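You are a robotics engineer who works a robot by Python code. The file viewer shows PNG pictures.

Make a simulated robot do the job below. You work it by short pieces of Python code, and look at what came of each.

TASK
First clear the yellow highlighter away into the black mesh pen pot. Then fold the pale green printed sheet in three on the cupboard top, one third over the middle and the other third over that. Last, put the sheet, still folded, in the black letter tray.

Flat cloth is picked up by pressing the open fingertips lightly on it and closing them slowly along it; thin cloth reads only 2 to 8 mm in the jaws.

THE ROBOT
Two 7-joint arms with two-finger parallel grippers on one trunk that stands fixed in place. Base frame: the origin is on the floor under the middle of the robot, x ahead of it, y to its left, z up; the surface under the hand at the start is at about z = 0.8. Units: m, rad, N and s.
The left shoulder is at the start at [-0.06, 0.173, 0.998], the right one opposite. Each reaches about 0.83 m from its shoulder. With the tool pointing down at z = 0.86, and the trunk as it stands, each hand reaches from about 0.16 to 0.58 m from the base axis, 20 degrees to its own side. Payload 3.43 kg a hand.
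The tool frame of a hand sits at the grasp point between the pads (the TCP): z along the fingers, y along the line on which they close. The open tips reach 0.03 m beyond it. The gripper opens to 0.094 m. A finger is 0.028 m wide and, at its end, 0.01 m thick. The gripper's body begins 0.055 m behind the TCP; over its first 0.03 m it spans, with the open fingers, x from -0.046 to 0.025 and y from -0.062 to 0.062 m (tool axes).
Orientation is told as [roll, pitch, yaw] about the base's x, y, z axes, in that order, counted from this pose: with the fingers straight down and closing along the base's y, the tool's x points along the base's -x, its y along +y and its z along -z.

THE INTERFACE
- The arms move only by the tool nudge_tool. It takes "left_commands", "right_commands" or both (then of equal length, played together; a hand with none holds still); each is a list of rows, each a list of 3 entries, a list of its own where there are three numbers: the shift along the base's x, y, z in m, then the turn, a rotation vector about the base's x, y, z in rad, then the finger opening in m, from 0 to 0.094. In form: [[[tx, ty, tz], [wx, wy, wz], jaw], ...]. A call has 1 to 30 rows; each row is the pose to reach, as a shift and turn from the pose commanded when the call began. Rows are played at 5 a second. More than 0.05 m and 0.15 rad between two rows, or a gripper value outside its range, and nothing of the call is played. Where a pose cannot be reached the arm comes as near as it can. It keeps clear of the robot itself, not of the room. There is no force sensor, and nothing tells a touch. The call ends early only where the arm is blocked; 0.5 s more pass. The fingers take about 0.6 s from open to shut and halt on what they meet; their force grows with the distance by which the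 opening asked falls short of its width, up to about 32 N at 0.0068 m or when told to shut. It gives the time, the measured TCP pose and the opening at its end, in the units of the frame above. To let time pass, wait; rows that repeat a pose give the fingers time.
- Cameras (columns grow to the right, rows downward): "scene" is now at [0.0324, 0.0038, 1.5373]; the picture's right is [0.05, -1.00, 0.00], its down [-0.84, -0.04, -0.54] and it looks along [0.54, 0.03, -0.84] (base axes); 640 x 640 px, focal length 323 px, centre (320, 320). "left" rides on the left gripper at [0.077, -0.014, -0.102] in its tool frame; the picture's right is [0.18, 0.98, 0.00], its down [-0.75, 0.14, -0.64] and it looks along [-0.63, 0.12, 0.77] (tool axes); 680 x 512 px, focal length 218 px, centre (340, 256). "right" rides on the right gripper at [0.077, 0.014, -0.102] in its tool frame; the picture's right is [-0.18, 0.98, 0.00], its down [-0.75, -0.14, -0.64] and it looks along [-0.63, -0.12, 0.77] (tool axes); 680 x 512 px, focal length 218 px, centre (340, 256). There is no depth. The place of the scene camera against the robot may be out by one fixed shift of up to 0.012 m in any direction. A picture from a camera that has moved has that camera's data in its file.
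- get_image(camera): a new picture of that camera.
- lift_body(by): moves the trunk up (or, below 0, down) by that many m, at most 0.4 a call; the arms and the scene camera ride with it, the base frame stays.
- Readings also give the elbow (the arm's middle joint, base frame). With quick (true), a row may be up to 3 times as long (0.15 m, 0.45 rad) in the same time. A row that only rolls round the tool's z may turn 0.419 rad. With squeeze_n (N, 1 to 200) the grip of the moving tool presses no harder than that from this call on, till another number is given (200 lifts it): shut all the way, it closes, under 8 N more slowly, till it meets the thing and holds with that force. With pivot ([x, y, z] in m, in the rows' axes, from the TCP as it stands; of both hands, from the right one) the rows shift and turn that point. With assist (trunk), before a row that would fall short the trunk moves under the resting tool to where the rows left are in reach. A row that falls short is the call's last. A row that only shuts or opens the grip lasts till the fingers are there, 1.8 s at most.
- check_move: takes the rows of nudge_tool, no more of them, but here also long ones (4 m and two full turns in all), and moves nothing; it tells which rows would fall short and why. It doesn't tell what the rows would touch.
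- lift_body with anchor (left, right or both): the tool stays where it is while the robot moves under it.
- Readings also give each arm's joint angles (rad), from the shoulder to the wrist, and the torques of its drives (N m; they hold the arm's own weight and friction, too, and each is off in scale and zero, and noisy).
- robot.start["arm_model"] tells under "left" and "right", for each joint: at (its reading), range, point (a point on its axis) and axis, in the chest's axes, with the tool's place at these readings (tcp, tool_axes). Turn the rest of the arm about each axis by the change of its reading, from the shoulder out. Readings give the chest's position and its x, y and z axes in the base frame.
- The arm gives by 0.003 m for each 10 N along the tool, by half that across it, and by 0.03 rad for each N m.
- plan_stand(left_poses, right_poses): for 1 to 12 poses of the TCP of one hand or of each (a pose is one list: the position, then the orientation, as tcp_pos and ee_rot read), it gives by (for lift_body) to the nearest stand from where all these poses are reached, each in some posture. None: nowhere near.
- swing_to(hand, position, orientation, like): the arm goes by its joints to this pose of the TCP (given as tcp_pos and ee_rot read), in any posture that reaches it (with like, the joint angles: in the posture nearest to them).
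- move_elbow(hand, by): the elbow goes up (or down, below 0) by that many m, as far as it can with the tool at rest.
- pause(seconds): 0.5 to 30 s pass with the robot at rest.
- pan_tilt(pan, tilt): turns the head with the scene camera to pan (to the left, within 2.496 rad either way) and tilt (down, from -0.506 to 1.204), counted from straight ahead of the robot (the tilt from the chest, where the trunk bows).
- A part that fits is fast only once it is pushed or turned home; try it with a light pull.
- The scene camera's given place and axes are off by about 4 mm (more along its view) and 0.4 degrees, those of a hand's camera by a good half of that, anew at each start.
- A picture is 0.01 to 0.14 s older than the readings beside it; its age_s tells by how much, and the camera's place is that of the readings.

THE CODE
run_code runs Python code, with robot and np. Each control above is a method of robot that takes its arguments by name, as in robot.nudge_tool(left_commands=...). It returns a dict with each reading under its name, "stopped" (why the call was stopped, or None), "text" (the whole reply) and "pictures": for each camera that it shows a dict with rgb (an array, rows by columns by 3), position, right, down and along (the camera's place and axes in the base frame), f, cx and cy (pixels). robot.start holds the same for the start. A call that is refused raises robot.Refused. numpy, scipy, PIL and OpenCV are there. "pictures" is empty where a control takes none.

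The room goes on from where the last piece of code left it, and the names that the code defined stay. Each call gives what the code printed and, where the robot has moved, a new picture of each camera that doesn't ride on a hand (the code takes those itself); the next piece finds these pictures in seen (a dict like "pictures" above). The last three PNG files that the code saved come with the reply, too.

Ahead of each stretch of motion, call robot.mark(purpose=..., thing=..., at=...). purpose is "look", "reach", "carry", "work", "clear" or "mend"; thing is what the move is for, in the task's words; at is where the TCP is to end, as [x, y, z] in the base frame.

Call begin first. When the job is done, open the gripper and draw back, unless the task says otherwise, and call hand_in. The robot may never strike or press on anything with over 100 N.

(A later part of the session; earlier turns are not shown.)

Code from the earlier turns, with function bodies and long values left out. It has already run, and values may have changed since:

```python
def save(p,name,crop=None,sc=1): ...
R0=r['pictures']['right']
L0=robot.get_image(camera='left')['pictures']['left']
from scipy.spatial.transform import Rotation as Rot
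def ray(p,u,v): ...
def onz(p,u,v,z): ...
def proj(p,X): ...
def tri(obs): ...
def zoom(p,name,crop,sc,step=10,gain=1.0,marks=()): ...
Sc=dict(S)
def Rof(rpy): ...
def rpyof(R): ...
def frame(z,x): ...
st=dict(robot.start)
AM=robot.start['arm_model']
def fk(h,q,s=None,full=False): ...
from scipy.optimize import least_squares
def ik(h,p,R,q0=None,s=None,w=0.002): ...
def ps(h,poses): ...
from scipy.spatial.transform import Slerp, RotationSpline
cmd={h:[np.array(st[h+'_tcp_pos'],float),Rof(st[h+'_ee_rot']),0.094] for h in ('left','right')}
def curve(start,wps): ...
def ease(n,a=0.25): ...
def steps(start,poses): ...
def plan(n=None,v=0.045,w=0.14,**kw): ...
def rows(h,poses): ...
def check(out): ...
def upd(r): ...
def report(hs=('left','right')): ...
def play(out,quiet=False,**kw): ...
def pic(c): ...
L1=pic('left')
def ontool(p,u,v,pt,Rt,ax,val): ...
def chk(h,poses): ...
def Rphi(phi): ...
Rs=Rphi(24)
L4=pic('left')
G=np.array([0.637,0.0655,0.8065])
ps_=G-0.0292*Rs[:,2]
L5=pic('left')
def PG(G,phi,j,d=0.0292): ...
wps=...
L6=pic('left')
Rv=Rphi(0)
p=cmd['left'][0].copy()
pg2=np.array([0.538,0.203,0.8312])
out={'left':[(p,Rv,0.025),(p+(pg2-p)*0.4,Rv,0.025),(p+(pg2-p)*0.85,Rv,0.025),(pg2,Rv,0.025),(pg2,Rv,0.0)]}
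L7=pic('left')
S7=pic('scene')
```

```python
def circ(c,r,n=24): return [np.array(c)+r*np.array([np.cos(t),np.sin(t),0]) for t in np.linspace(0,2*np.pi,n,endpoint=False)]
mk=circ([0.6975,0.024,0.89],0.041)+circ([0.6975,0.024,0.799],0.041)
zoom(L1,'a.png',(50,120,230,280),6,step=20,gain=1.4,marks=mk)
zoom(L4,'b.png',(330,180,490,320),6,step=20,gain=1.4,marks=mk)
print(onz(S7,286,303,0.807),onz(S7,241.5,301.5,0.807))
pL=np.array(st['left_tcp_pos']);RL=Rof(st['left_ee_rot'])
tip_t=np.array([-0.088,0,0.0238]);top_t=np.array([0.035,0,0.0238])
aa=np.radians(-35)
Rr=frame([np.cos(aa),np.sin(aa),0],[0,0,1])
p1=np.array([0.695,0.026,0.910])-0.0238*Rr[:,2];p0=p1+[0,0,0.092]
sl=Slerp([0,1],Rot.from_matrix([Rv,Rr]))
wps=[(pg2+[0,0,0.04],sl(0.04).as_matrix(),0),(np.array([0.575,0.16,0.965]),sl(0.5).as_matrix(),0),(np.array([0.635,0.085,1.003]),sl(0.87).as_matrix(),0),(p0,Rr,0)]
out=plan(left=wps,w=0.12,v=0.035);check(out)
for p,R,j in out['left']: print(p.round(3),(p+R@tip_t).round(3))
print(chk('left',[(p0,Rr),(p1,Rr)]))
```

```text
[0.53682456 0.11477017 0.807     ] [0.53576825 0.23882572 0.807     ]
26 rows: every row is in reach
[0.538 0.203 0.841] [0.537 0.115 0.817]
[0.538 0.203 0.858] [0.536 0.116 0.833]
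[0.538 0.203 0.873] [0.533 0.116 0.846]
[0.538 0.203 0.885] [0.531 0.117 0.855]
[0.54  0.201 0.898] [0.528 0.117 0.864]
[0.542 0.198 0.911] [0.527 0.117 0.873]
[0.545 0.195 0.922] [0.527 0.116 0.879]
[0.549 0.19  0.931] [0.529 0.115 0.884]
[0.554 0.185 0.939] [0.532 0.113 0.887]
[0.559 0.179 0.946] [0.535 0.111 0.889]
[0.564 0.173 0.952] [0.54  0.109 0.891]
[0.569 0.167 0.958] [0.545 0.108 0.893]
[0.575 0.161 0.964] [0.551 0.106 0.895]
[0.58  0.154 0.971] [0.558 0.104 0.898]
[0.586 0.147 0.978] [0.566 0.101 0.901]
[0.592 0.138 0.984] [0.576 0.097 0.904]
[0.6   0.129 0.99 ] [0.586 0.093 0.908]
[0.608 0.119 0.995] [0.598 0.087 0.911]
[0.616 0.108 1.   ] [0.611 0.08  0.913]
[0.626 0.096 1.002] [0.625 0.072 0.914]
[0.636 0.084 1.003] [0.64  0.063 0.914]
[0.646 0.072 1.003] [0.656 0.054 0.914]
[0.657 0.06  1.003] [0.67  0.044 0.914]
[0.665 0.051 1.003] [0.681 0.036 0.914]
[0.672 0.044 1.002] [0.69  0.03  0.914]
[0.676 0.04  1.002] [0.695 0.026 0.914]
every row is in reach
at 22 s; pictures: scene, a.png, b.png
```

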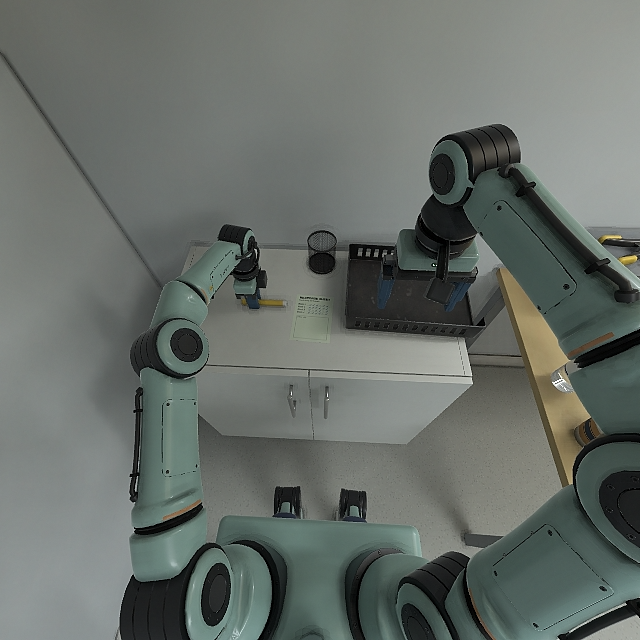

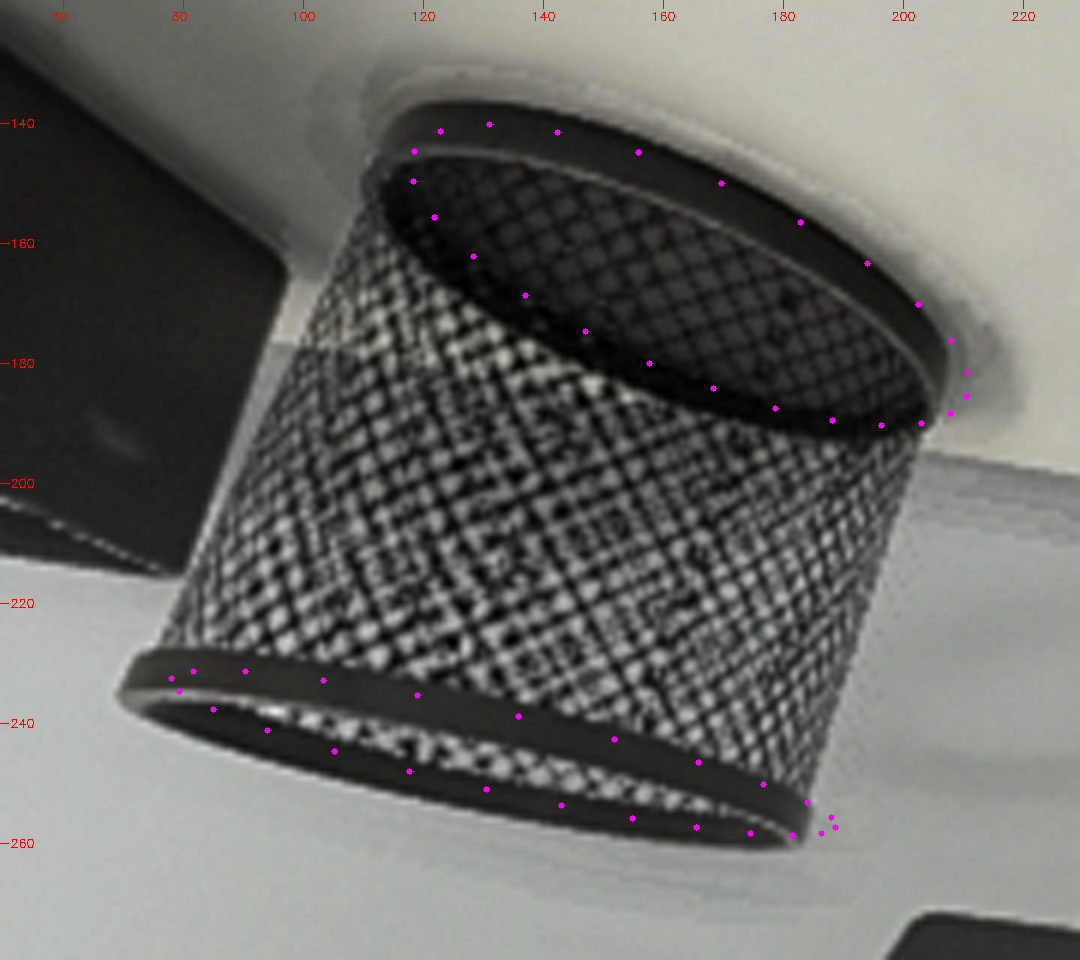

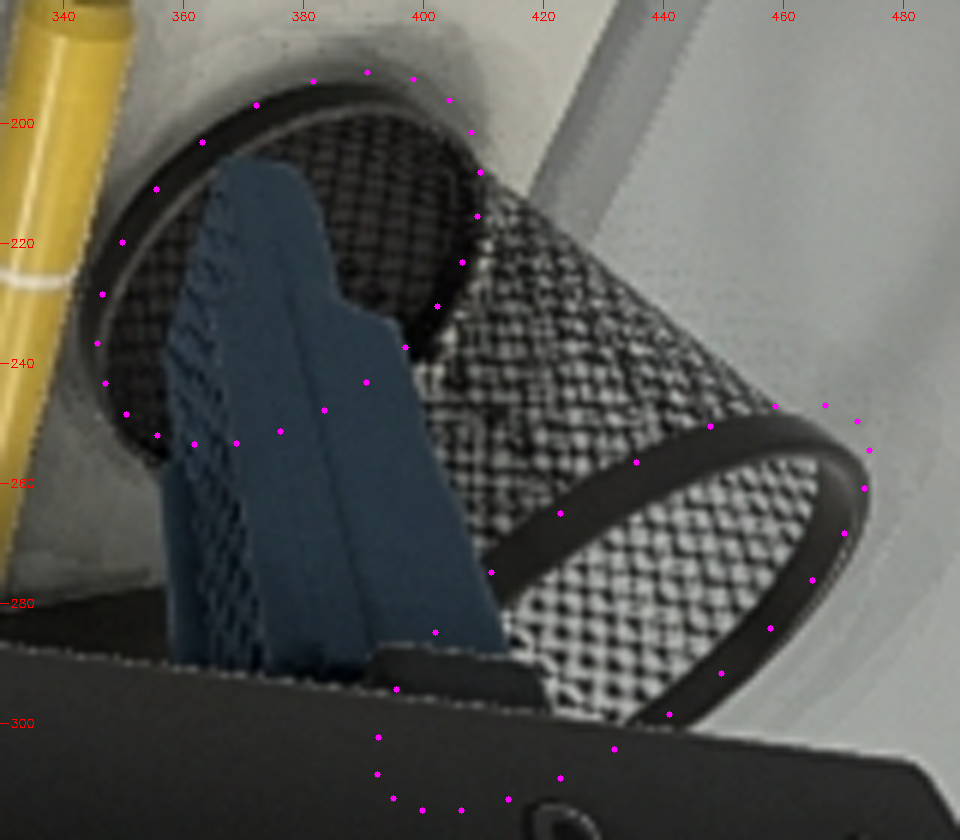

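```python
p1=np.array([0.693,0.022,0.9155])-0.0238*Rr[:,2];p0=p1+[0,0,0.09]
wps=[(pg2+[0,0,0.04],sl(0.04).as_matrix(),0),(np.array([0.575,0.16,0.967]),sl(0.5).as_matrix(),0),(np.array([0.635,0.082,1.007]),sl(0.87).as_matrix(),0),(p0,Rr,0)]
out=plan(left=wps,w=0.13,v=0.035)
robot.mark(purpose='carry',thing='yellow highlighter',at=list(map(float,p1)))
play(out)
L8=pic('left');S8=pic('scene')
pL=np.array(st['left_tcp_pos']);RL=Rof(st['left_ee_rot'])
mk=[pL+RL@tip_t,pL+RL@top_t,[0.694,0.021,0.894]]
zoom(L8,'a.png',(240,140,460,310),5,step=20,gain=1.4,marks=mk)
zoom(S8,'b.png',(240,150,380,300),6,step=20,gain=1.4,marks=mk)
```

```text
left pos [0.6735, 0.0359, 1.0061] err [-0.      0.0002  0.0006] rot err [ 0.    -0.002  0.003] open 0.0161 
   q [0.421, 1.264, 1.309, 1.1, -0.81, -0.002, 2.403] 
   tau [-7.82, -18.65, 7.29, -0.53, -0.06, -1.15, -0.09] elbow [0.2408, 0.2932, 1.005]
t 27.3 chest [-0.0881, -0.0002, 1.0029]
at 27 s; pictures: scene, a.png, b.png
```

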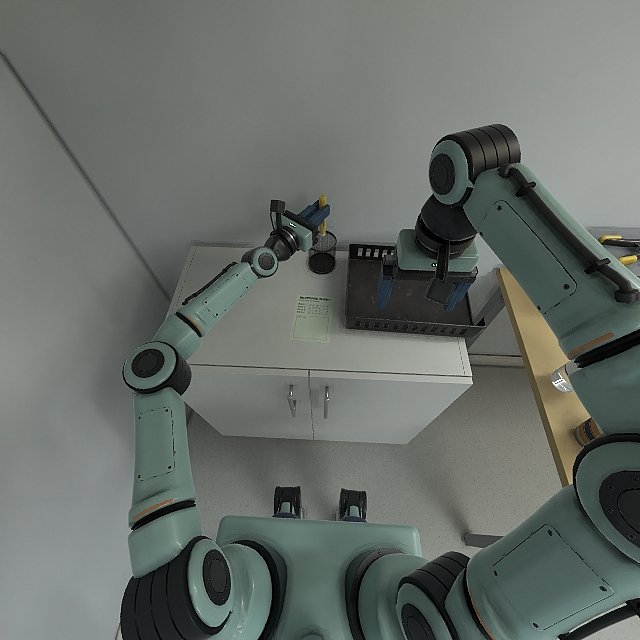

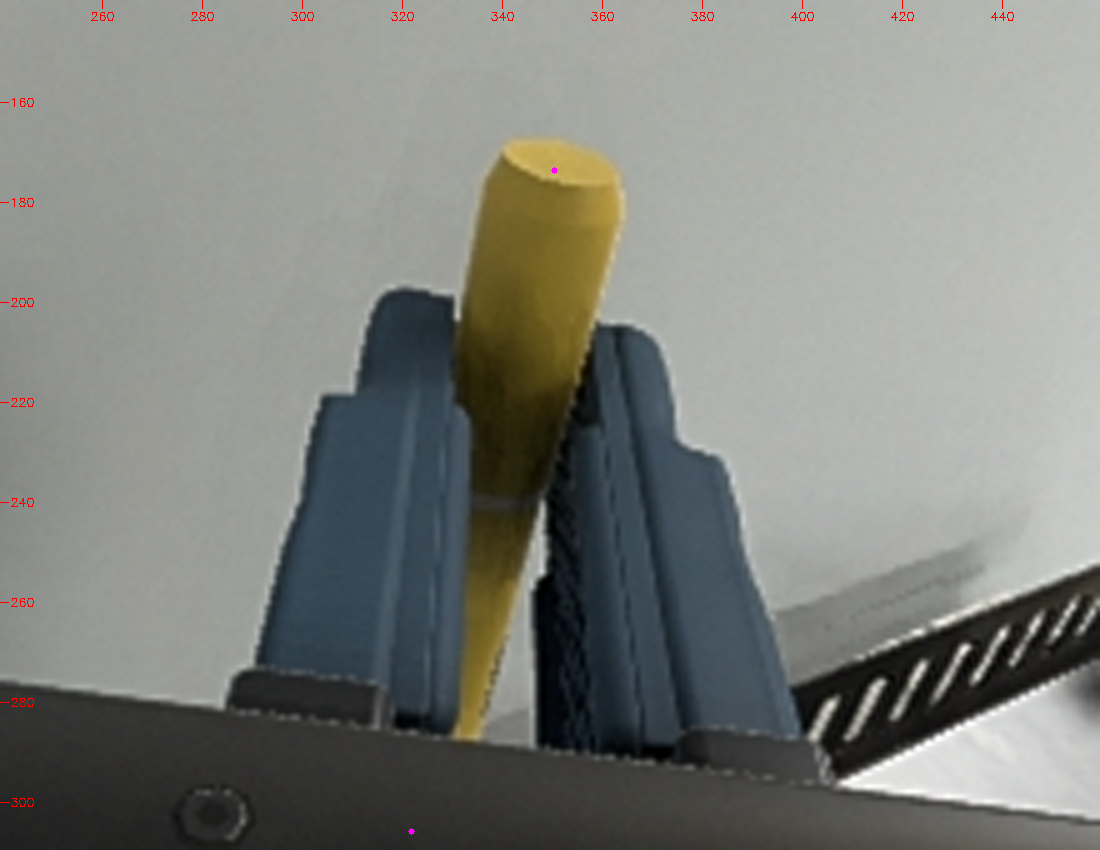

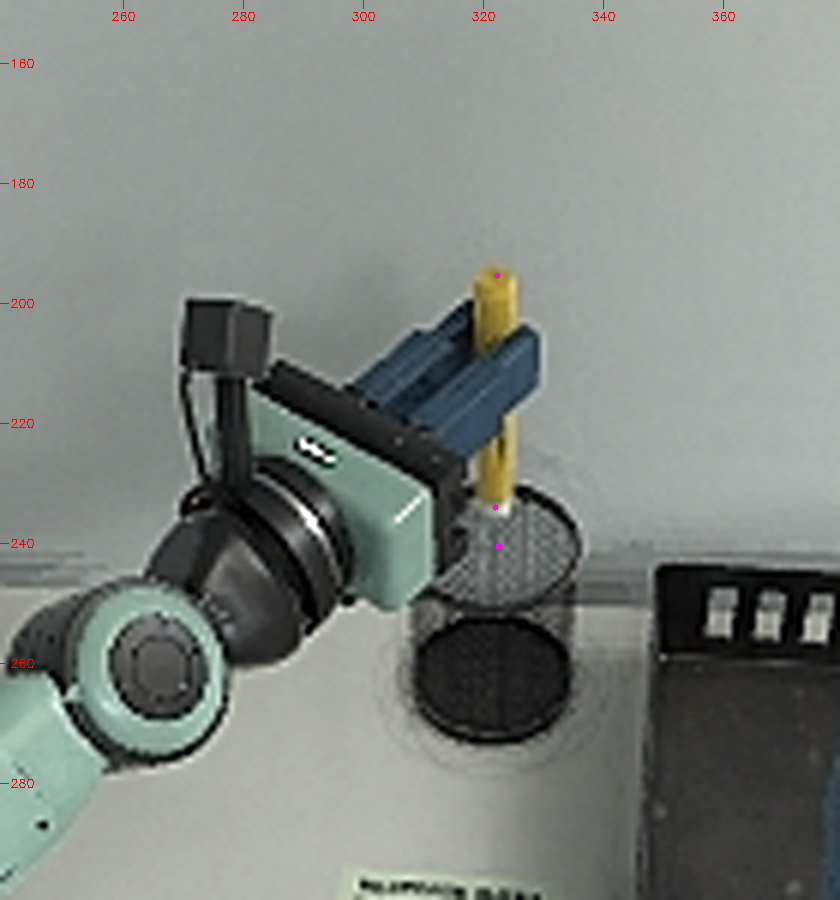

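```python
out=plan(left=[(p1,Rr,0)],v=0.025)
play(out)
robot.mark(purpose='clear',thing='yellow highlighter',at=list(map(float,p1-0.09*Rr[:,2]+[0,0,0.05])))
o=[(p1,Rr,0.024),(p1,Rr,0.032)]
play({'left':o},quiet=True)
out=plan(left=[(p1-0.04*Rr[:,2]+[0,0,0.018],Rr,0.035),(p1-0.09*Rr[:,2]+[0,0,0.05],Rr,0.035)],v=0.03)
play(out)
L9=pic('left');S9=pic('scene')
zoom(L9,'a.png',(200,100,500,330),4,step=20,gain=1.4)
zoom(S9,'b.png',(240,180,380,350),6,step=20,gain=1.4)
```

```text
left pos [0.6739, 0.035, 0.9173] err [ 0.0004 -0.0007  0.0018] rot err [ 0.    -0.005  0.004] open 0.0161 
   q [0.469, 1.56, 1.531, 1.054, -0.937, 0.061, 2.164] 
   tau [-7.22, -17.98, 6.67, 2.34, 0.05, -0.77, -0.08] elbow [0.2346, 0.2823, 0.9179]
t 28.7 chest [-0.0881, -0.0002, 1.0029]
left pos [0.5995, 0.0865, 0.9656] err [-0.0003 -0.0008  0.0001] rot err [ 0.001 -0.002  0.005] open 0.0351 
   q [0.737, 1.187, 1.281, 1.55, -0.723, -0.197, 2.34] 
   tau [-5.74, -16.59, 8.18, -0.51, -0.25, -0.82, -0.02] elbow [0.1872, 0.38, 1.0042]
t 31.1 chest [-0.0885, -0.0002, 1.0024]
at 31 s; pictures: scene, a.png, b.png
```

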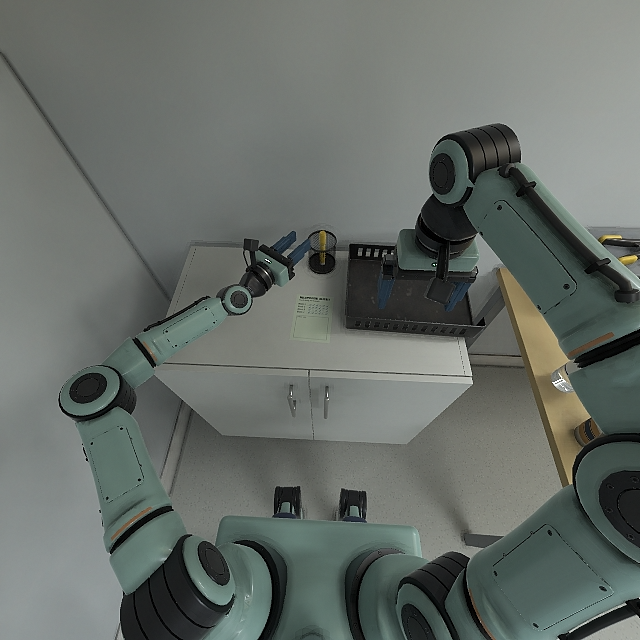

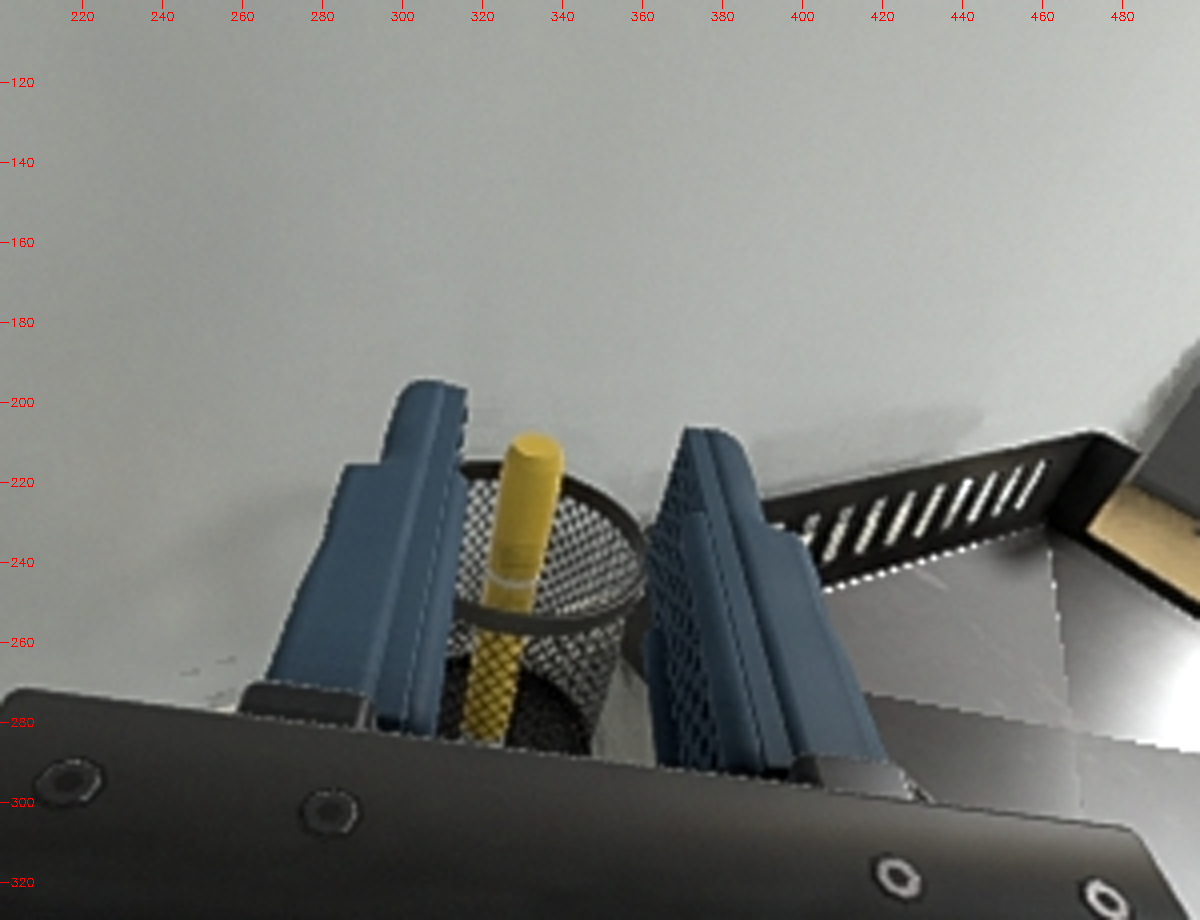

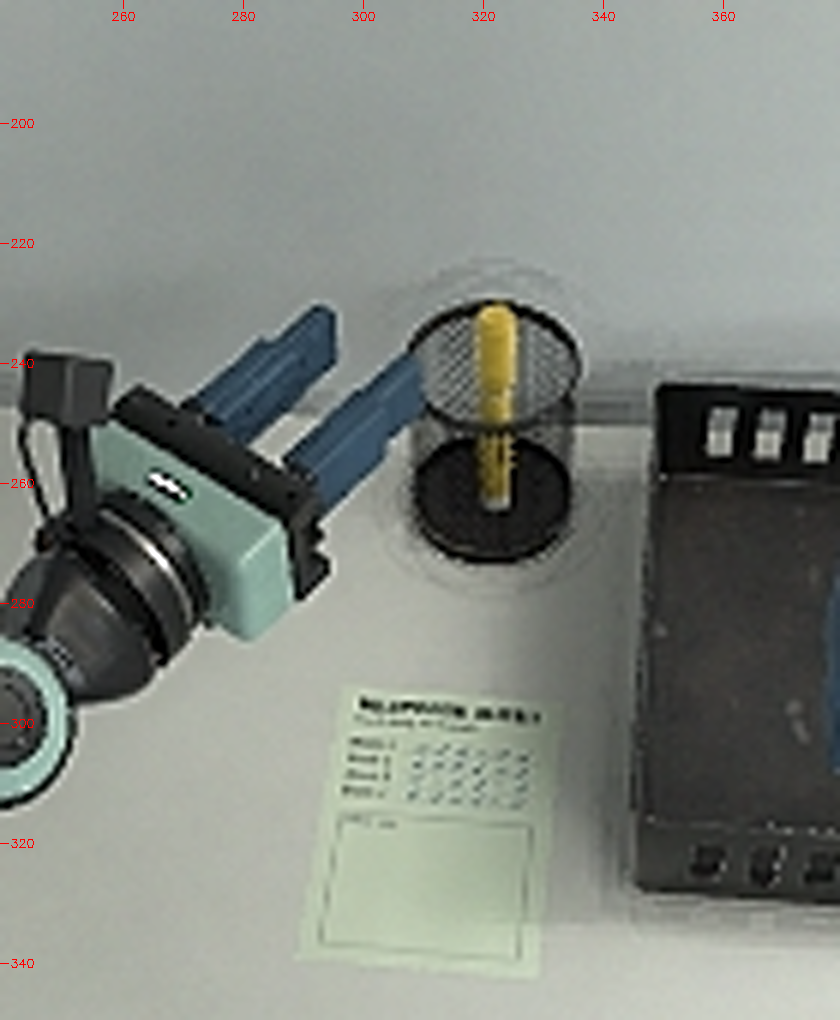

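```python
zoom(Sc,'a.png',(100,360,260,600),4,step=20,gain=1.5)
print('door front',tri([(Sc,308.3,376.5),(R0,443,103.5),(L0,134,154)]))
print('gap',tri([(Sc,308.3,369),(R0,441.7,115.7),(L0,137.7,163.5)]))
print('wall corner',tri([(Sc,100,200),(L0,373,262)]) )
for u,v in [(153,560),(190,412)]: print(onz(Sc,u,v,0))
print(onz(L0,361,215,0),onz(L0,410,0,0))
def Rroll(a,pitch=0,az=0):
    # fingers along +x; a=0 camera on +y, 90 camera up, 180 camera on -y
    R=frame([1,0,0],[0,np.cos(np.radians(a)),np.sin(np.radians(a))])
    return Rot.from_euler('yz',[pitch,az],degrees=True).as_matrix()@R
for y in (0.09,0.15,0.21,0.27):
    q=np.array([1.0,0.5,1.0,2.2,-0.5,-0.5,1.0])
    for a in (0,90,180):
        p=np.array([0.295,y,0.80]);q,e,er=ik('left',p,Rroll(a),q)
        print(y,a,q.round(2),round(e,4),round(er,3),fk('left',q,full=True)[2][3].round(3),ps('left',[(p,Rroll(a))]))
```

```text
door front (array([0.32825754, 0.0395522 , 0.79684689]), [array([-0.4, -0.4]), array([-0.6, -0.4]), array([-0.1, -0. ])])
gap (array([0.34651785, 0.03997606, 0.79748081]), [array([-0. ,  0.1]), array([-0.1, -0.1]), array([0. , 0.3])])
wall corner (array([0.34914553, 0.41223704, 1.15343308]), [array([-33.9,  64.7]), array([-70.6, 101. ])])
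[-1.21031474e-01  6.27703598e-01  2.22044605e-16]
[0.44771048 0.63686686 0.        ]
[0.80119619 0.67021346 0.        ] [-0.11787577  0.62880784  0.        ]
0.09 0 [ 0.72  1.48  0.57  2.51 -0.74 -1.98 -2.9 ] 0.0001 0.001 [0.184 0.36  0.891] by: 0.0
code21:17: UserWarning: Gimbal lock detected. Setting third angle to zero since it is not possible to uniquely determine all angles.
  print(y,a,q.round(2),round(e,4),round(er,3),fk('left',q,full=True)[2][3].round(3),ps('left',[(p,Rroll(a))]))
0.09 90 [-0.83  1.42 -0.51  2.51  0.74 -1.98 -2.61] 0.0001 0.0 [ 0.184 -0.034  1.057] by: 0.0
0.09 180 [-1.81  2.03 -1.11  2.54  0.28 -0.64 -2.97] 0.0308 0.363 [-0.103 -0.145  0.953] by: 0.0
0.15 0 [ 0.73  1.26  0.39  2.54 -0.73 -1.98 -2.63] 0.0031 0.012 [0.183 0.385 0.957] by: 0.0
0.15 90 [-0.81  1.59 -0.73  2.54  0.74 -1.98 -2.32] 0.0031 0.012 [ 0.183 -0.043  1.007] by: 0.0
0.15 180 [-1.02  2.03 -1.1   2.54  0.73 -1.71 -2.97] 0.0346 0.403 [ 0.103 -0.091  0.902] by: 0.0
0.21 0 [ 0.67  1.06  0.16  2.54 -0.73 -1.98 -2.33] 0.0021 0.008 [0.183 0.388 1.02 ] by: 0.0
0.21 90 [-0.74  1.79 -0.95  2.54  0.73 -1.98 -2.02] 0.0021 0.008 [ 0.183 -0.035  0.942] by: 0.0
0.21 180 [-0.72  2.03 -1.19  2.54  0.77 -1.98 -2.97] 0.0296 0.311 [ 0.16  -0.032  0.875] by: 0.0
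0.27 0 [ 0.73  0.92  0.02  2.49 -0.81 -1.89 -2.14] 0.0001 0.0 [0.16  0.405 1.059] by: 0.0
0.27 90 [-0.1   0.98 -0.73  2.54 -0.31 -1.98 -2.97] 0.0217 0.162 [0.244 0.222 1.104] by: 0.0
0.27 180 [-0.58  2.03 -1.3   2.54  0.71 -1.98 -2.97] 0.0248 0.226 [0.18  0.001 0.863] by: 0.0
at 31 s; pictures: scene, a.png
```

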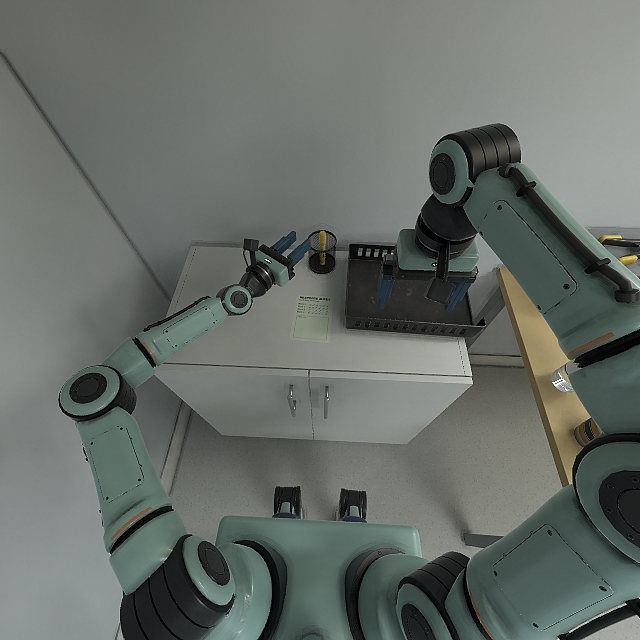

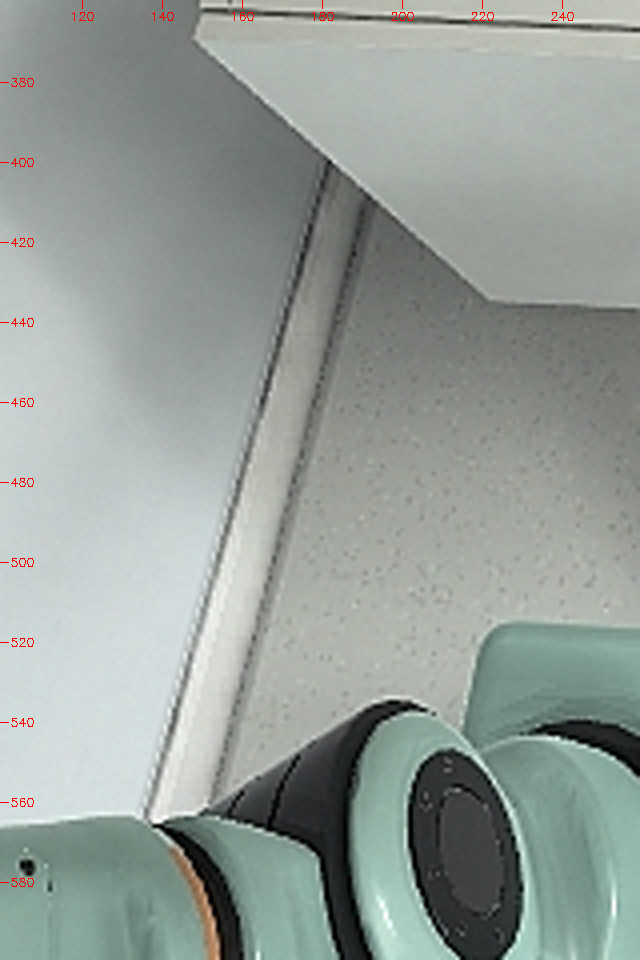

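```python
import warnings;warnings.filterwarnings('ignore')
rng=np.random.default_rng(0)
def sols(h,p,R,n=40):
    rg=np.array(AM[h]['range']);S_=[]
    for i in range(n):
        q0=rng.uniform(rg[:,0]*0.8,rg[:,1]*0.8);q0[3]=rng.uniform(1.2,2.4)
        q,e,er=ik(h,p,R,q0,w=0.0005)
        if e<0.001 and er<0.005:
            m=np.minimum(q-rg[:,0],rg[:,1]-q)
            S_.append((m[:6].min(),q,fk(h,q,full=True)[2][3]))
    return sorted(S_,key=lambda s:-s[0])
for h,ys in (('right',(0.0,0.08,0.16)),('left',(0.0,-0.08,0.34))):
  for y in ys:
    print(h,y)
    for m,q,e in sols(h,np.array([0.297,y,0.81]),Rroll(90),24)[:6]: print('   ',round(m,2),q.round(2),e.round(3))
```

```text
right 0.0
    0.19 [-1.12  1.39 -0.44  2.38  0.95 -1.71 -2.76] [0.112 0.084 1.097]
    0.18 [-1.07  1.36 -0.4   2.38 -2.21  1.75  0.35] [0.125 0.074 1.099]
    0.18 [-1.16  1.41 -0.47  2.38 -2.17  1.66  0.41] [0.1   0.092 1.095]
    0.13 [ 0.69  1.89  0.82  2.38 -0.85 -1.88  1.41] [ 0.16  -0.291  0.789]
    0.03 [ 0.82  2.03  0.86  2.38 -0.94 -1.72  1.28] [ 0.117 -0.293  0.753]
    0.03 [ 0.82  2.03  0.86  2.38 -0.94 -1.72  1.28] [ 0.117 -0.293  0.753]
right 0.08
    0.38 [-1.24  1.38 -0.37  2.18  1.08 -1.58 -2.97] [0.077 0.099 1.109]
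    0.38 [-1.37  1.44 -0.48  2.18 -2.    1.44  0.24] [0.038 0.118 1.102]
    0.38 [-1.37  1.44 -0.47  2.18 -2.    1.44  0.24] [0.039 0.117 1.103]
    0.31 [-1.79  1.75 -0.79  2.18 -1.83  0.91  0.44] [-0.097  0.147  1.033]
    0.25 [-1.04  1.33 -0.21  2.18 -2.17  1.76  0.06] [0.127 0.069 1.107]
    0.2 [-1.89  1.86 -0.85  2.18  1.35 -0.76 -2.65] [-0.13   0.143  1.001]
right 0.16
    0.46 [-1.25  1.4  -0.26  1.93 -2.    1.55 -0.08] [0.07  0.105 1.104]
    0.46 [-1.65  1.6  -0.64  1.93 -1.73  1.09  0.07] [-0.051  0.142  1.073]
    0.29 [-1.07  1.37 -0.09  1.93  1.02 -1.72  2.97] [0.117 0.08  1.098]
    0.29 [-1.07  1.37 -0.09  1.93  1.02 -1.72  2.97] [0.117 0.08  1.098]
    0.28 [-1.85  1.78 -0.83  1.93 -1.57  0.8   0.09] [-0.115  0.145  1.026]
    0.11 [-0.85  1.37  0.12  1.93 -2.3   1.9  -0.31] [0.166 0.046 1.077]
left 0.0
    0.18 [-1.33  1.5  -0.58  2.38 -2.11  1.5   0.52] [ 0.052 -0.12   1.082]
    0.18 [-1.52  1.65 -0.7   2.38 -2.05  1.27  0.65] [-0.012 -0.143  1.052]
    0.18 [-1.74  1.85 -0.81  2.38  1.12 -0.99 -2.34] [-0.084 -0.15   1.   ]
    0.18 [-1.62  1.73 -0.75  2.38  1.11 -1.15 -2.43] [-0.044 -0.149  1.032]
    0.05 [ 0.81  2.01  0.86  2.38 -0.93 -1.74  1.3 ] [0.122 0.293 0.757]
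    0.03 [ 0.6   1.79  0.78  2.38  2.37  1.98 -1.63] [0.186 0.284 0.817]
left -0.08
    0.38 [-1.56  1.55 -0.62  2.18 -1.92  1.22  0.33] [-0.021 -0.138  1.082]
    0.38 [-1.51  1.52 -0.58  2.18 -1.94  1.28  0.31] [-0.005 -0.134  1.088]
    0.38 [-1.32  1.42 -0.43  2.18 -2.02  1.49  0.21] [ 0.053 -0.112  1.106]
    0.38 [-1.23  1.38 -0.37  2.18  1.08 -1.58 -2.97] [ 0.077 -0.099  1.109]
    0.38 [-1.4   1.46 -0.5   2.18  1.16 -1.4  -2.89] [ 0.028 -0.122  1.1  ]
    0.38 [-1.53  1.54 -0.6   2.18  1.21 -1.25 -2.82] [-0.013 -0.136  1.085]
left 0.34
    0.17 [-1.46 -1.1  -2.29  2.4   2.03  1.08 -0.78] [-0.062  0.497  1.013]
    0.17 [-1.34 -1.25 -2.15  2.4   2.03  0.9  -0.89] [-0.105  0.493  0.976]
    0.17 [ 2.02  1.72  1.27  2.4   2.26  0.42 -1.38] [-0.188  0.435  0.856]
    0.17 [ 0.71  0.8  -0.18  2.4  -0.88 -1.84  2.84] [0.148 0.402 1.098]
    0.17 [ 1.39  0.89  0.54  2.4   2.08  1.38 -0.61] [0.019 0.481 1.064]
    0.17 [ 1.22  0.83  0.36  2.4   2.12  1.51 -0.54] [0.057 0.465 1.08 ]
at 31 s; pictures: none, as the robot has not moved
```

```python
ZT=0.7995;XE=0.3275
def foldpose(F,az,side,ang,r=0.039,h=0.011,depth=0.018):
    # F: point of the fold line on the sheet's front edge; side=-1 right flap, +1 left flap
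    u=np.array([np.cos(np.radians(az)),np.sin(np.radians(az)),0]);v=np.array([-u[1],u[0],0]);a=np.radians(ang)
    d=side*v*np.cos(a)+np.array([0,0,np.sin(a)])
    p=np.array([F[0],F[1],ZT])+r*d+np.array([0,0,h*ang/180])+(depth-0.03)*u
    return p,frame(u,d)
def best(h,p,R,q):
    rg=np.array(AM[h]['range'])
    def f(q):
        pp,RR=fk(h,q);m=np.minimum(q-rg[:,0],rg[:,1]-q)
        return np.r_[pp-p,0.2*Rot.from_matrix(RR@R.T).as_rotvec(),0.004*np.maximum(0,0.5-m)**2]
    r=least_squares(f,q);return r.x,np.minimum(r.x-rg[:,0],rg[:,1]-r.x).min()
for az in (-15,-20,-25):
  for yc in (-0.05,-0.01,0.03):
    q=np.array([0.8,1.8,0.86,2.3,-0.9,-1.5,2.5]);o=[];P=[]
    F1=np.array([0.312,yc-0.023]);F2=np.array([0.315,yc+0.023])
    for F,side in ((F1,-1),(F2,1)):
        for ang in (0,45,90,135,180):
            p,R=foldpose(F,az,side,ang);q,m=best('left',p,R,q);o.append(round(m,2));P.append((p,R))
            if ang==0 and side==-1:q0=q.copy()
    print(az,yc,o,q0.round(2))
    print('    ',chk('left',[(np.array([0.40,0.08,0.93]),Rroll(110,0,-30)),(np.array([0.28,yc,0.88]),Rroll(150,0,az))]+P))
```

```text
-15 -0.05 [np.float64(0.21), np.float64(0.22), np.float64(0.17), np.float64(0.14), np.float64(0.1), np.float64(0.1), np.float64(0.08), np.float64(0.08), np.float64(0.14), np.float64(0.21)] [ 0.39  1.85  0.8   2.23 -0.69 -1.8  -0.01]
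     left hand would fall short: row 2 (row 2: joint 4 at its end (1 is at the shoulder); short by 0.105 m and 0.419 rad; another posture of the arm reaches the last pose; with assist the robot looks for a place from which the rows are in reach)
-15 -0.01 [np.float64(0.24), np.float64(0.15), np.float64(0.08), np.float64(0.07), np.float64(0.12), np.float64(0.1), np.float64(0.02), np.float64(0.01), np.float64(0.06), np.float64(0.13)] [ 0.53  1.8   0.76  2.32 -0.75 -1.75 -0.02]
     left hand would fall short: row 2, 3 (row 2: joint 4 at its end (1 is at the shoulder); short by 0.098 m and 0.471 rad; another posture of the arm reaches the last pose; with assist the robot looks for a place from which the rows are in reach)
-15 0.03 [np.float64(0.16), np.float64(0.07), np.float64(0.01), np.float64(0.01), np.float64(0.07), np.float64(0.07), np.float64(-0.01), np.float64(-0.04), np.float64(-0.01), np.float64(0.06)] [ 0.67  1.74  0.73  2.41 -0.8  -1.68 -0.  ]
     left hand would fall short: row 2, 3, 9, 10, 11 (row 2: joint 4 at its end (1 is at the shoulder); short by 0.09 m and 0.489 rad; another posture of the arm reaches the last pose; with assist the robot looks for a place from which the rows are in reach)
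-20 -0.05 [np.float64(0.28), np.float64(0.21), np.float64(0.14), np.float64(0.13), np.float64(0.11), np.float64(0.11), np.float64(0.07), np.float64(0.06), np.float64(0.1), np.float64(0.17)] [ 0.41  1.78  0.76  2.27 -0.68 -1.73  0.05]
     left hand would fall short: row 2 (row 2: joint 4 at its end (1 is at the shoulder); short by 0.099 m and 0.384 rad; another posture of the arm reaches the last pose; with assist the robot looks for a place from which the rows are in reach)
-20 -0.01 [np.float64(0.2), np.float64(0.12), np.float64(0.06), np.float64(0.06), np.float64(0.11), np.float64(0.1), np.float64(0.03), np.float64(-0.0), np.float64(0.03), np.float64(0.1)] [ 0.55  1.73  0.73  2.36 -0.74 -1.67  0.04]
     left hand would fall short: row 2, 3 (row 2: joint 4 at its end (1 is at the shoulder); short by 0.095 m and 0.419 rad; another posture of the arm reaches the last pose; with assist the robot looks for a place from which the rows are in reach)
-20 0.03 [np.float64(0.13), np.float64(0.05), np.float64(-0.0), np.float64(0.01), np.float64(0.07), np.float64(0.09), np.float64(0.0), np.float64(-0.04), np.float64(-0.02), np.float64(0.04)] [ 0.69  1.66  0.69  2.44 -0.79 -1.6   0.07]
     left hand would fall short: row 2, 3, 10, 11, 12 (row 2: joint 4 at its end (1 is at the shoulder); short by 0.087 m and 0.454 rad; another posture of the arm reaches the last pose; with assist the robot looks for a place from which the rows are in reach)
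-25 -0.05 [np.float64(0.26), np.float64(0.18), np.float64(0.12), np.float64(0.12), np.float64(0.12), np.float64(0.12), np.float64(0.07), np.float64(0.05), np.float64(0.08), np.float64(0.14)] [ 0.43  1.7   0.72  2.31 -0.68 -1.65  0.1 ]
     left hand would fall short: row 2 (row 2: joint 4 at its end (1 is at the shoulder); short by 0.094 m and 0.349 rad; another posture of the arm reaches the last pose; with assist the robot looks for a place from which the rows are in reach)
-25 -0.01 [np.float64(0.18), np.float64(0.1), np.float64(0.05), np.float64(0.06), np.float64(0.12), np.float64(0.12), np.float64(0.04), np.float64(-0.0), np.float64(0.02), np.float64(0.08)] [ 0.56  1.65  0.69  2.39 -0.74 -1.59  0.11]
     left hand would fall short: row 2, 3 (row 2: joint 4 at its end (1 is at the shoulder); short by 0.09 m and 0.401 rad; another posture of the arm reaches the last pose; with assist the robot looks for a place from which the rows are in reach)
-25 0.03 [np.float64(0.11), np.float64(0.03), np.float64(-0.0), np.float64(0.02), np.float64(0.09), np.float64(0.11), np.float64(0.03), np.float64(-0.03), np.float64(-0.02), np.float64(0.03)] [ 0.7   1.58  0.66  2.46 -0.8  -1.52  0.14]
     left hand would fall short: row 2, 3, 10, 11, 12 (row 2: joint 4 at its end (1 is at the shoulder); short by 0.082 m and 0.401 rad; another posture of the arm reaches the last pose; with assist the robot looks for a place from which the rows are in reach)
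at 31 s; pictures: scene
```

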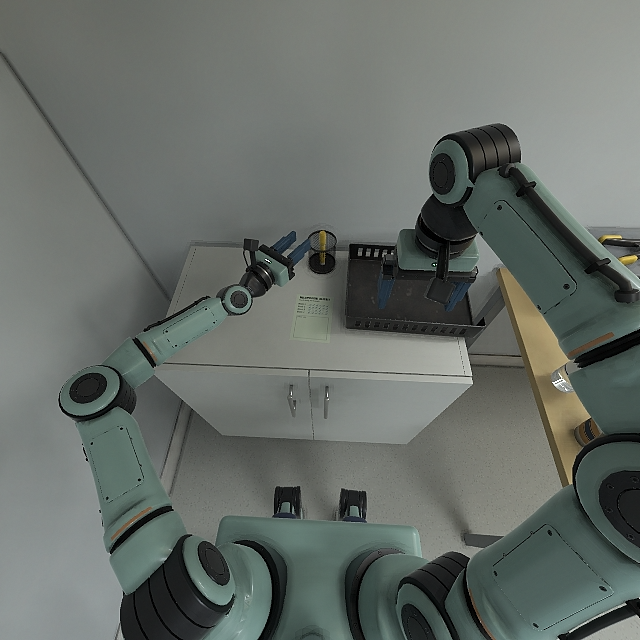

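```python
for az in (15,20,25):
  for yc in (0.06,0.09,0.12):
    q=np.array([0.4,1.78,0.76,2.27,-0.68,-1.73,0.05]);o=[];P=[]
    F1=np.array([0.315,yc+0.023]);F2=np.array([0.318,yc-0.023])
    for F,side in ((F1,1),(F2,-1)):
        for ang in (0,45,90,135,180):
            p,R=foldpose(F,az,side,ang);q,m=best('right',p,R,q);o.append(float(round(m,2)));P.append((p,R))
            if ang==0 and side==1:q0=q.copy()
            if ang==180 and side==1:q1=q.copy()
    print(az,yc,o,q0.round(2),q1.round(2))
    print('    ',chk('right',[(np.array([0.40,-0.02,1.0]),frame([0.5,0.6,-0.6],[-0.5,0.5,0])),(np.array([0.33,yc+0.06,0.9]),Rroll(0,15,az+15))]+P))
```

```text
15 0.06 [0.2, 0.21, 0.2, 0.17, 0.09, 0.1, 0.1, 0.1, 0.16, 0.24] [ 0.35  1.85  0.81  2.2  -0.67 -1.81  0.01] [ 0.82  1.96  0.91  2.36 -0.81 -1.43  2.91]
     every row is in reach
15 0.09 [0.17, 0.18, 0.22, 0.24, 0.08, 0.08, 0.16, 0.17, 0.24, 0.22] [ 0.24  1.87  0.84  2.11 -0.62 -1.83  0.04] [ 0.69  1.97  0.92  2.29 -0.79 -1.51  2.93]
     every row is in reach
15 0.12 [0.15, 0.16, 0.19, 0.23, 0.06, 0.07, 0.22, 0.24, 0.2, 0.19] [ 0.13  1.87  0.86  2.02 -0.55 -1.85  0.08] [ 0.57  1.99  0.95  2.22 -0.77 -1.57  2.94]
     every row is in reach
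20 0.06 [0.27, 0.24, 0.17, 0.15, 0.11, 0.11, 0.09, 0.08, 0.13, 0.2] [ 0.37  1.78  0.77  2.24 -0.66 -1.73  0.06] [ 0.9   1.95  0.93  2.37 -0.77 -1.27  2.89]
     right hand would fall short: row 6 (row 6: the arm would meet the robot's body; short by 0.01 m and 1.902 rad; another posture of the arm reaches the last pose; with assist the robot looks for a place from which the rows are in reach)
20 0.09 [0.24, 0.26, 0.24, 0.22, 0.09, 0.1, 0.14, 0.14, 0.2, 0.27] [ 0.26  1.8   0.8   2.16 -0.61 -1.76  0.08] [ 0.77  1.97  0.94  2.31 -0.76 -1.35  2.91]
     right hand would fall short: row 6 (row 6: the arm would meet the robot's body; short by 0.01 m and 1.885 rad; another posture of the arm reaches the last pose; with assist the robot looks for a place from which the rows are in reach)
20 0.12 [0.22, 0.23, 0.27, 0.29, 0.07, 0.08, 0.2, 0.21, 0.27, 0.26] [ 0.15  1.82  0.82  2.08 -0.55 -1.79  0.11] [ 0.65  1.98  0.95  2.25 -0.75 -1.42  2.93]
     right hand would fall short: row 6 (row 6: the arm would meet the robot's body; short by 0.01 m and 1.937 rad; another posture of the arm reaches the last pose; with assist the robot looks for a place from which the rows are in reach)
25 0.06 [0.29, 0.21, 0.15, 0.14, 0.12, 0.12, 0.09, 0.07, 0.1, 0.17] [ 0.39  1.71  0.73  2.28 -0.65 -1.66  0.11] [ 0.97  1.94  0.96  2.37 -0.73 -1.1   2.88]
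     every row is in reach
25 0.09 [0.32, 0.28, 0.21, 0.2, 0.1, 0.1, 0.14, 0.12, 0.17, 0.23] [ 0.28  1.74  0.76  2.21 -0.6  -1.69  0.13] [ 0.84  1.96  0.96  2.32 -0.73 -1.19  2.9 ]
     every row is in reach
25 0.12 [0.29, 0.31, 0.29, 0.27, 0.08, 0.09, 0.19, 0.18, 0.23, 0.3] [ 0.17  1.75  0.77  2.12 -0.54 -1.72  0.16] [ 0.72  1.98  0.97  2.26 -0.72 -1.27  2.92]
     every row is in reach
at 31 s; pictures: scene
```

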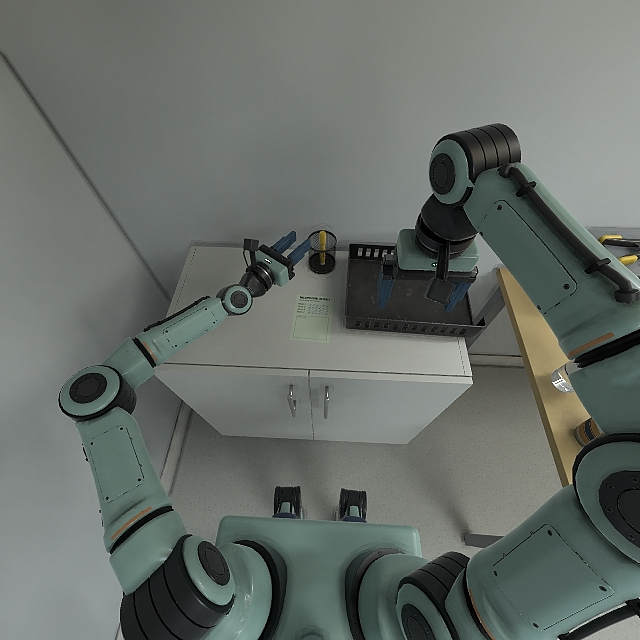

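```python
def uv(az):
    a=np.radians(az);return np.array([np.cos(a),np.sin(a),0]),np.array([-np.sin(a),np.cos(a),0])
def Rdown(camaz): return frame([0,0,-1],uv(camaz)[0])
O0=np.array([0.502,0.092,0]);u0,v0=uv(-92.6)
H0=O0-0.052*v0+0.067*u0
Rh0=Rdown(-2.6)
pre=H0+[0,0,0.868]
sl=Slerp([0,1],Rot.from_matrix([cmd['left'][1],Rh0]))
out=plan(left=[(np.array([0.50,0.05,0.93]),sl(0.6).as_matrix(),0.036),(pre,Rh0,0.036)])
check(out)
O1=np.array([0.320,0.09,0]);u1,v1=uv(15);H1=O1-0.052*v1+0.067*u1
seq=[(p,R) for p,R,j in out['left']]+[(H0+[0,0,0.829],Rh0),((H0+H1)/2+[0,0,0.829],Rdown(50)),(H1+[0,0,0.829],Rdown(105))]
print(chk('left',seq));print(H0,H1)
q=st['left_joint angles']
for p,R in seq:
    q,e,er=ik('left',p,R,q);print(q.round(2),round(e,4))
```

```text
15 rows: every row is in reach
every row is in reach
[0.44701421 0.02742785 0.        ] [0.39817562 0.05711273 0.        ]
[ 0.73  1.12  1.22  1.58 -0.65 -0.22  2.35] 0.0
[ 0.69  0.99  1.12  1.63 -0.51 -0.27  2.37] 0.0
[ 0.62  0.84  0.98  1.69 -0.33 -0.29  2.39] 0.0
[ 0.5   0.69  0.81  1.74 -0.12 -0.27  2.41] 0.0
[ 0.31  0.57  0.59  1.77  0.08 -0.21  2.42] 0.0
[ 0.04  0.49  0.27  1.77  0.26 -0.11  2.43] 0.0
[-0.32  0.47 -0.13  1.76  0.32  0.03  2.55] 0.0
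[-0.58  0.51 -0.44  1.73  0.29  0.18  2.73] 0.0
[-0.73  0.56 -0.61  1.68  0.24  0.33  2.89] 0.0
[-0.82  0.63 -0.72  1.62  0.25  0.49  2.97] 0.0
[-0.9   0.74 -0.86  1.55  0.35  0.66  2.97] 0.0
[-0.94  0.86 -0.98  1.48  0.46  0.83  2.97] 0.0
[-0.96  0.97 -1.07  1.41  0.55  0.98  2.97] 0.0
[-0.96  1.05 -1.14  1.36  0.62  1.09  2.97] 0.0
[-0.96  1.09 -1.17  1.33  0.66  1.14  2.97] 0.0
[-0.92  1.14 -1.13  1.36  0.69  1.06  2.95] 0.0
[-1.1   1.53 -1.7   1.83  1.57  1.33  2.97] 0.0327
[-0.49  0.68 -0.25  1.65  2.83 -0.81  2.32] 0.0
at 31 s; pictures: scene
```

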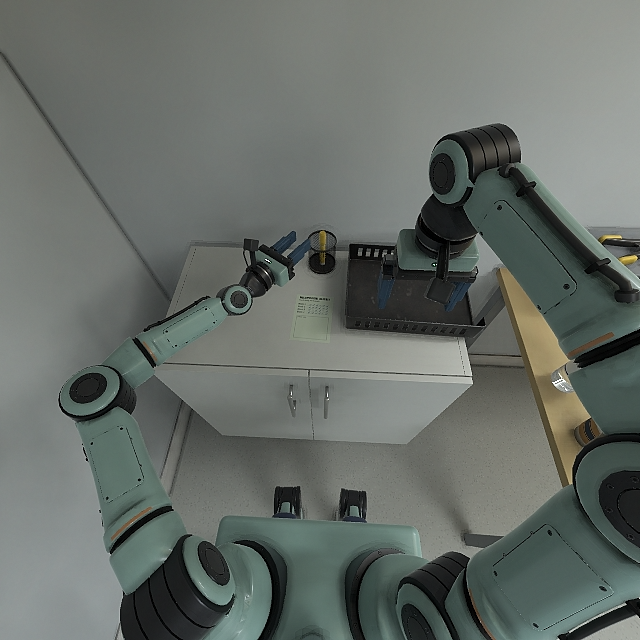

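```python
def track(h,poses,q=None,show=True):
    q=np.array(st[h+'_joint angles'] if q is None else q)
    rg=np.array(AM[h]['range']);mm=9
    for P in poses:
        q,e,er=ik(h,P[0],P[1],q)
        if show: print(q.round(2),round(e,4),fk(h,q,full=True)[2][3].round(2))
    return q
Rm1=frame([np.cos(0.45)*np.cos(0.05),np.cos(0.45)*np.sin(0.05),-np.sin(0.45)],[0,0,1])
out=plan(left=[(np.array([0.55,0.085,0.955]),Rm1,0.036),(pre,Rh0,0.036)])
check(out)
seq=[(p,R) for p,R,j in out['left']]+[(H0+[0,0,0.829],Rh0),((H0+H1)/2+[0,0,0.829],Rdown(50)),(H1+[0,0,0.829],Rdown(105))]
print(chk('left',seq));track('left',seq)
```

```text
17 rows: every row is in reach
every row is in reach
[ 0.72  1.12  1.22  1.58 -0.64 -0.26  2.34] 0.0 [0.19 0.38 1.02]
[ 0.68  1.02  1.11  1.63 -0.48 -0.35  2.32] 0.0 [0.19 0.37 1.06]
[ 0.61  0.9   0.99  1.7  -0.27 -0.46  2.28] 0.0 [0.19 0.36 1.09]
[ 0.51  0.79  0.87  1.76 -0.01 -0.57  2.22] 0.0 [0.19 0.34 1.13]
[ 0.41  0.72  0.78  1.8   0.25 -0.66  2.13] 0.0 [0.19 0.32 1.15]
[ 0.32  0.67  0.73  1.82  0.5  -0.75  2.04] 0.0 [0.19 0.3  1.17]
[ 0.23  0.66  0.7   1.82  0.72 -0.85  1.94] 0.0 [0.19 0.28 1.18]
[ 0.2   0.63  0.7   1.8   0.95 -0.84  1.79] 0.0 [0.18 0.28 1.19]
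[ 0.2   0.62  0.71  1.76  1.19 -0.81  1.59] 0.0 [0.18 0.27 1.19]
[ 0.2   0.63  0.75  1.71  1.42 -0.84  1.39] 0.0 [0.18 0.27 1.19]
[ 0.2   0.67  0.8   1.66  1.61 -0.91  1.22] 0.0 [0.19 0.27 1.18]
[ 0.19  0.71  0.83  1.59  1.75 -1.01  1.09] 0.0 [0.2  0.27 1.17]
[ 0.18  0.77  0.85  1.52  1.87 -1.11  0.99] 0.0 [0.21 0.26 1.16]
[ 0.15  0.83  0.86  1.45  1.96 -1.21  0.92] 0.0 [0.22 0.25 1.14]
[ 0.13  0.88  0.87  1.39  2.01 -1.29  0.88] 0.0 [0.23 0.25 1.13]
[ 0.12  0.91  0.87  1.35  2.05 -1.34  0.85] 0.0 [0.23 0.24 1.12]
[ 0.11  0.93  0.86  1.33  2.07 -1.36  0.84] 0.0 [0.24 0.24 1.12]
[ 0.13  0.99  0.83  1.36  2.03 -1.29  0.86] 0.0 [0.24 0.24 1.1 ]
[ 0.12  0.86  0.71  1.51  2.13 -1.17  1.78] 0.0 [0.23 0.25 1.13]
[ 0.06  0.73  0.54  1.65  2.25 -1.03  2.72] 0.0 [0.21 0.25 1.17]
at 31 s; pictures: scene
```

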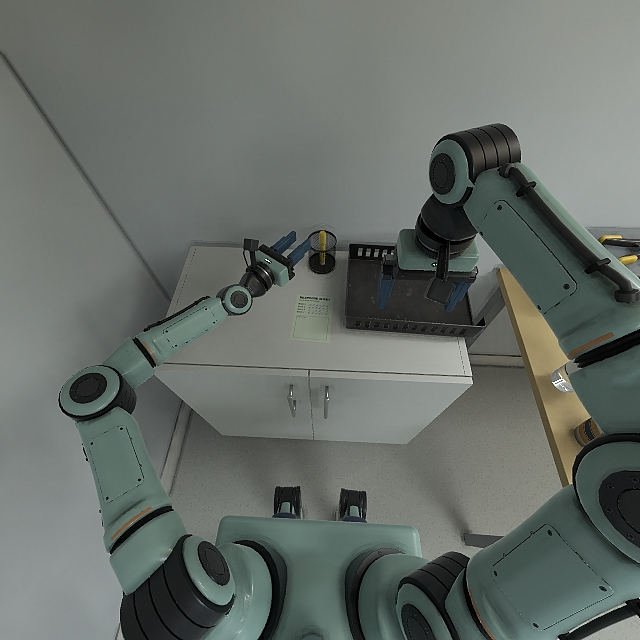

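```python
robot.mark(purpose='reach',thing='pale green printed sheet',at=list(map(float,H0+[0,0,0.829])))
play(out)
L10=pic('left');R10=pic('right')
def corners(O,az,z=ZT):
    u,v=uv(az);return [np.array([O[0],O[1],z])+s*v+t*u for s,t in ((-0.074,0),(-0.074,0.105),(0.074,0.105),(0.074,0))]
zoom(L10,'a.png',(160,20,540,320),3,step=20,gain=1.3,marks=corners(O0,-92.6))
zoom(R10,'b.png',(360,60,540,260),5,step=20,gain=1.3,marks=corners(O0,-92.6))
```

```text
left pos [0.447, 0.0266, 0.8693] err [-0.     -0.0008  0.0013] rot err [-0.002 -0.002 -0.003] open 0.0351 
   q [0.023, 0.869, 0.686, 1.33, 2.203, -1.278, 0.782] 
   tau [-6.79, -17.35, 5.43, -3.64, 0.01, -0.05, -0.01] elbow [0.2265, 0.2241, 1.1376]
t 34.9 chest [-0.0881, -0.0002, 1.0028]
at 35 s; pictures: scene, a.png, b.png
```

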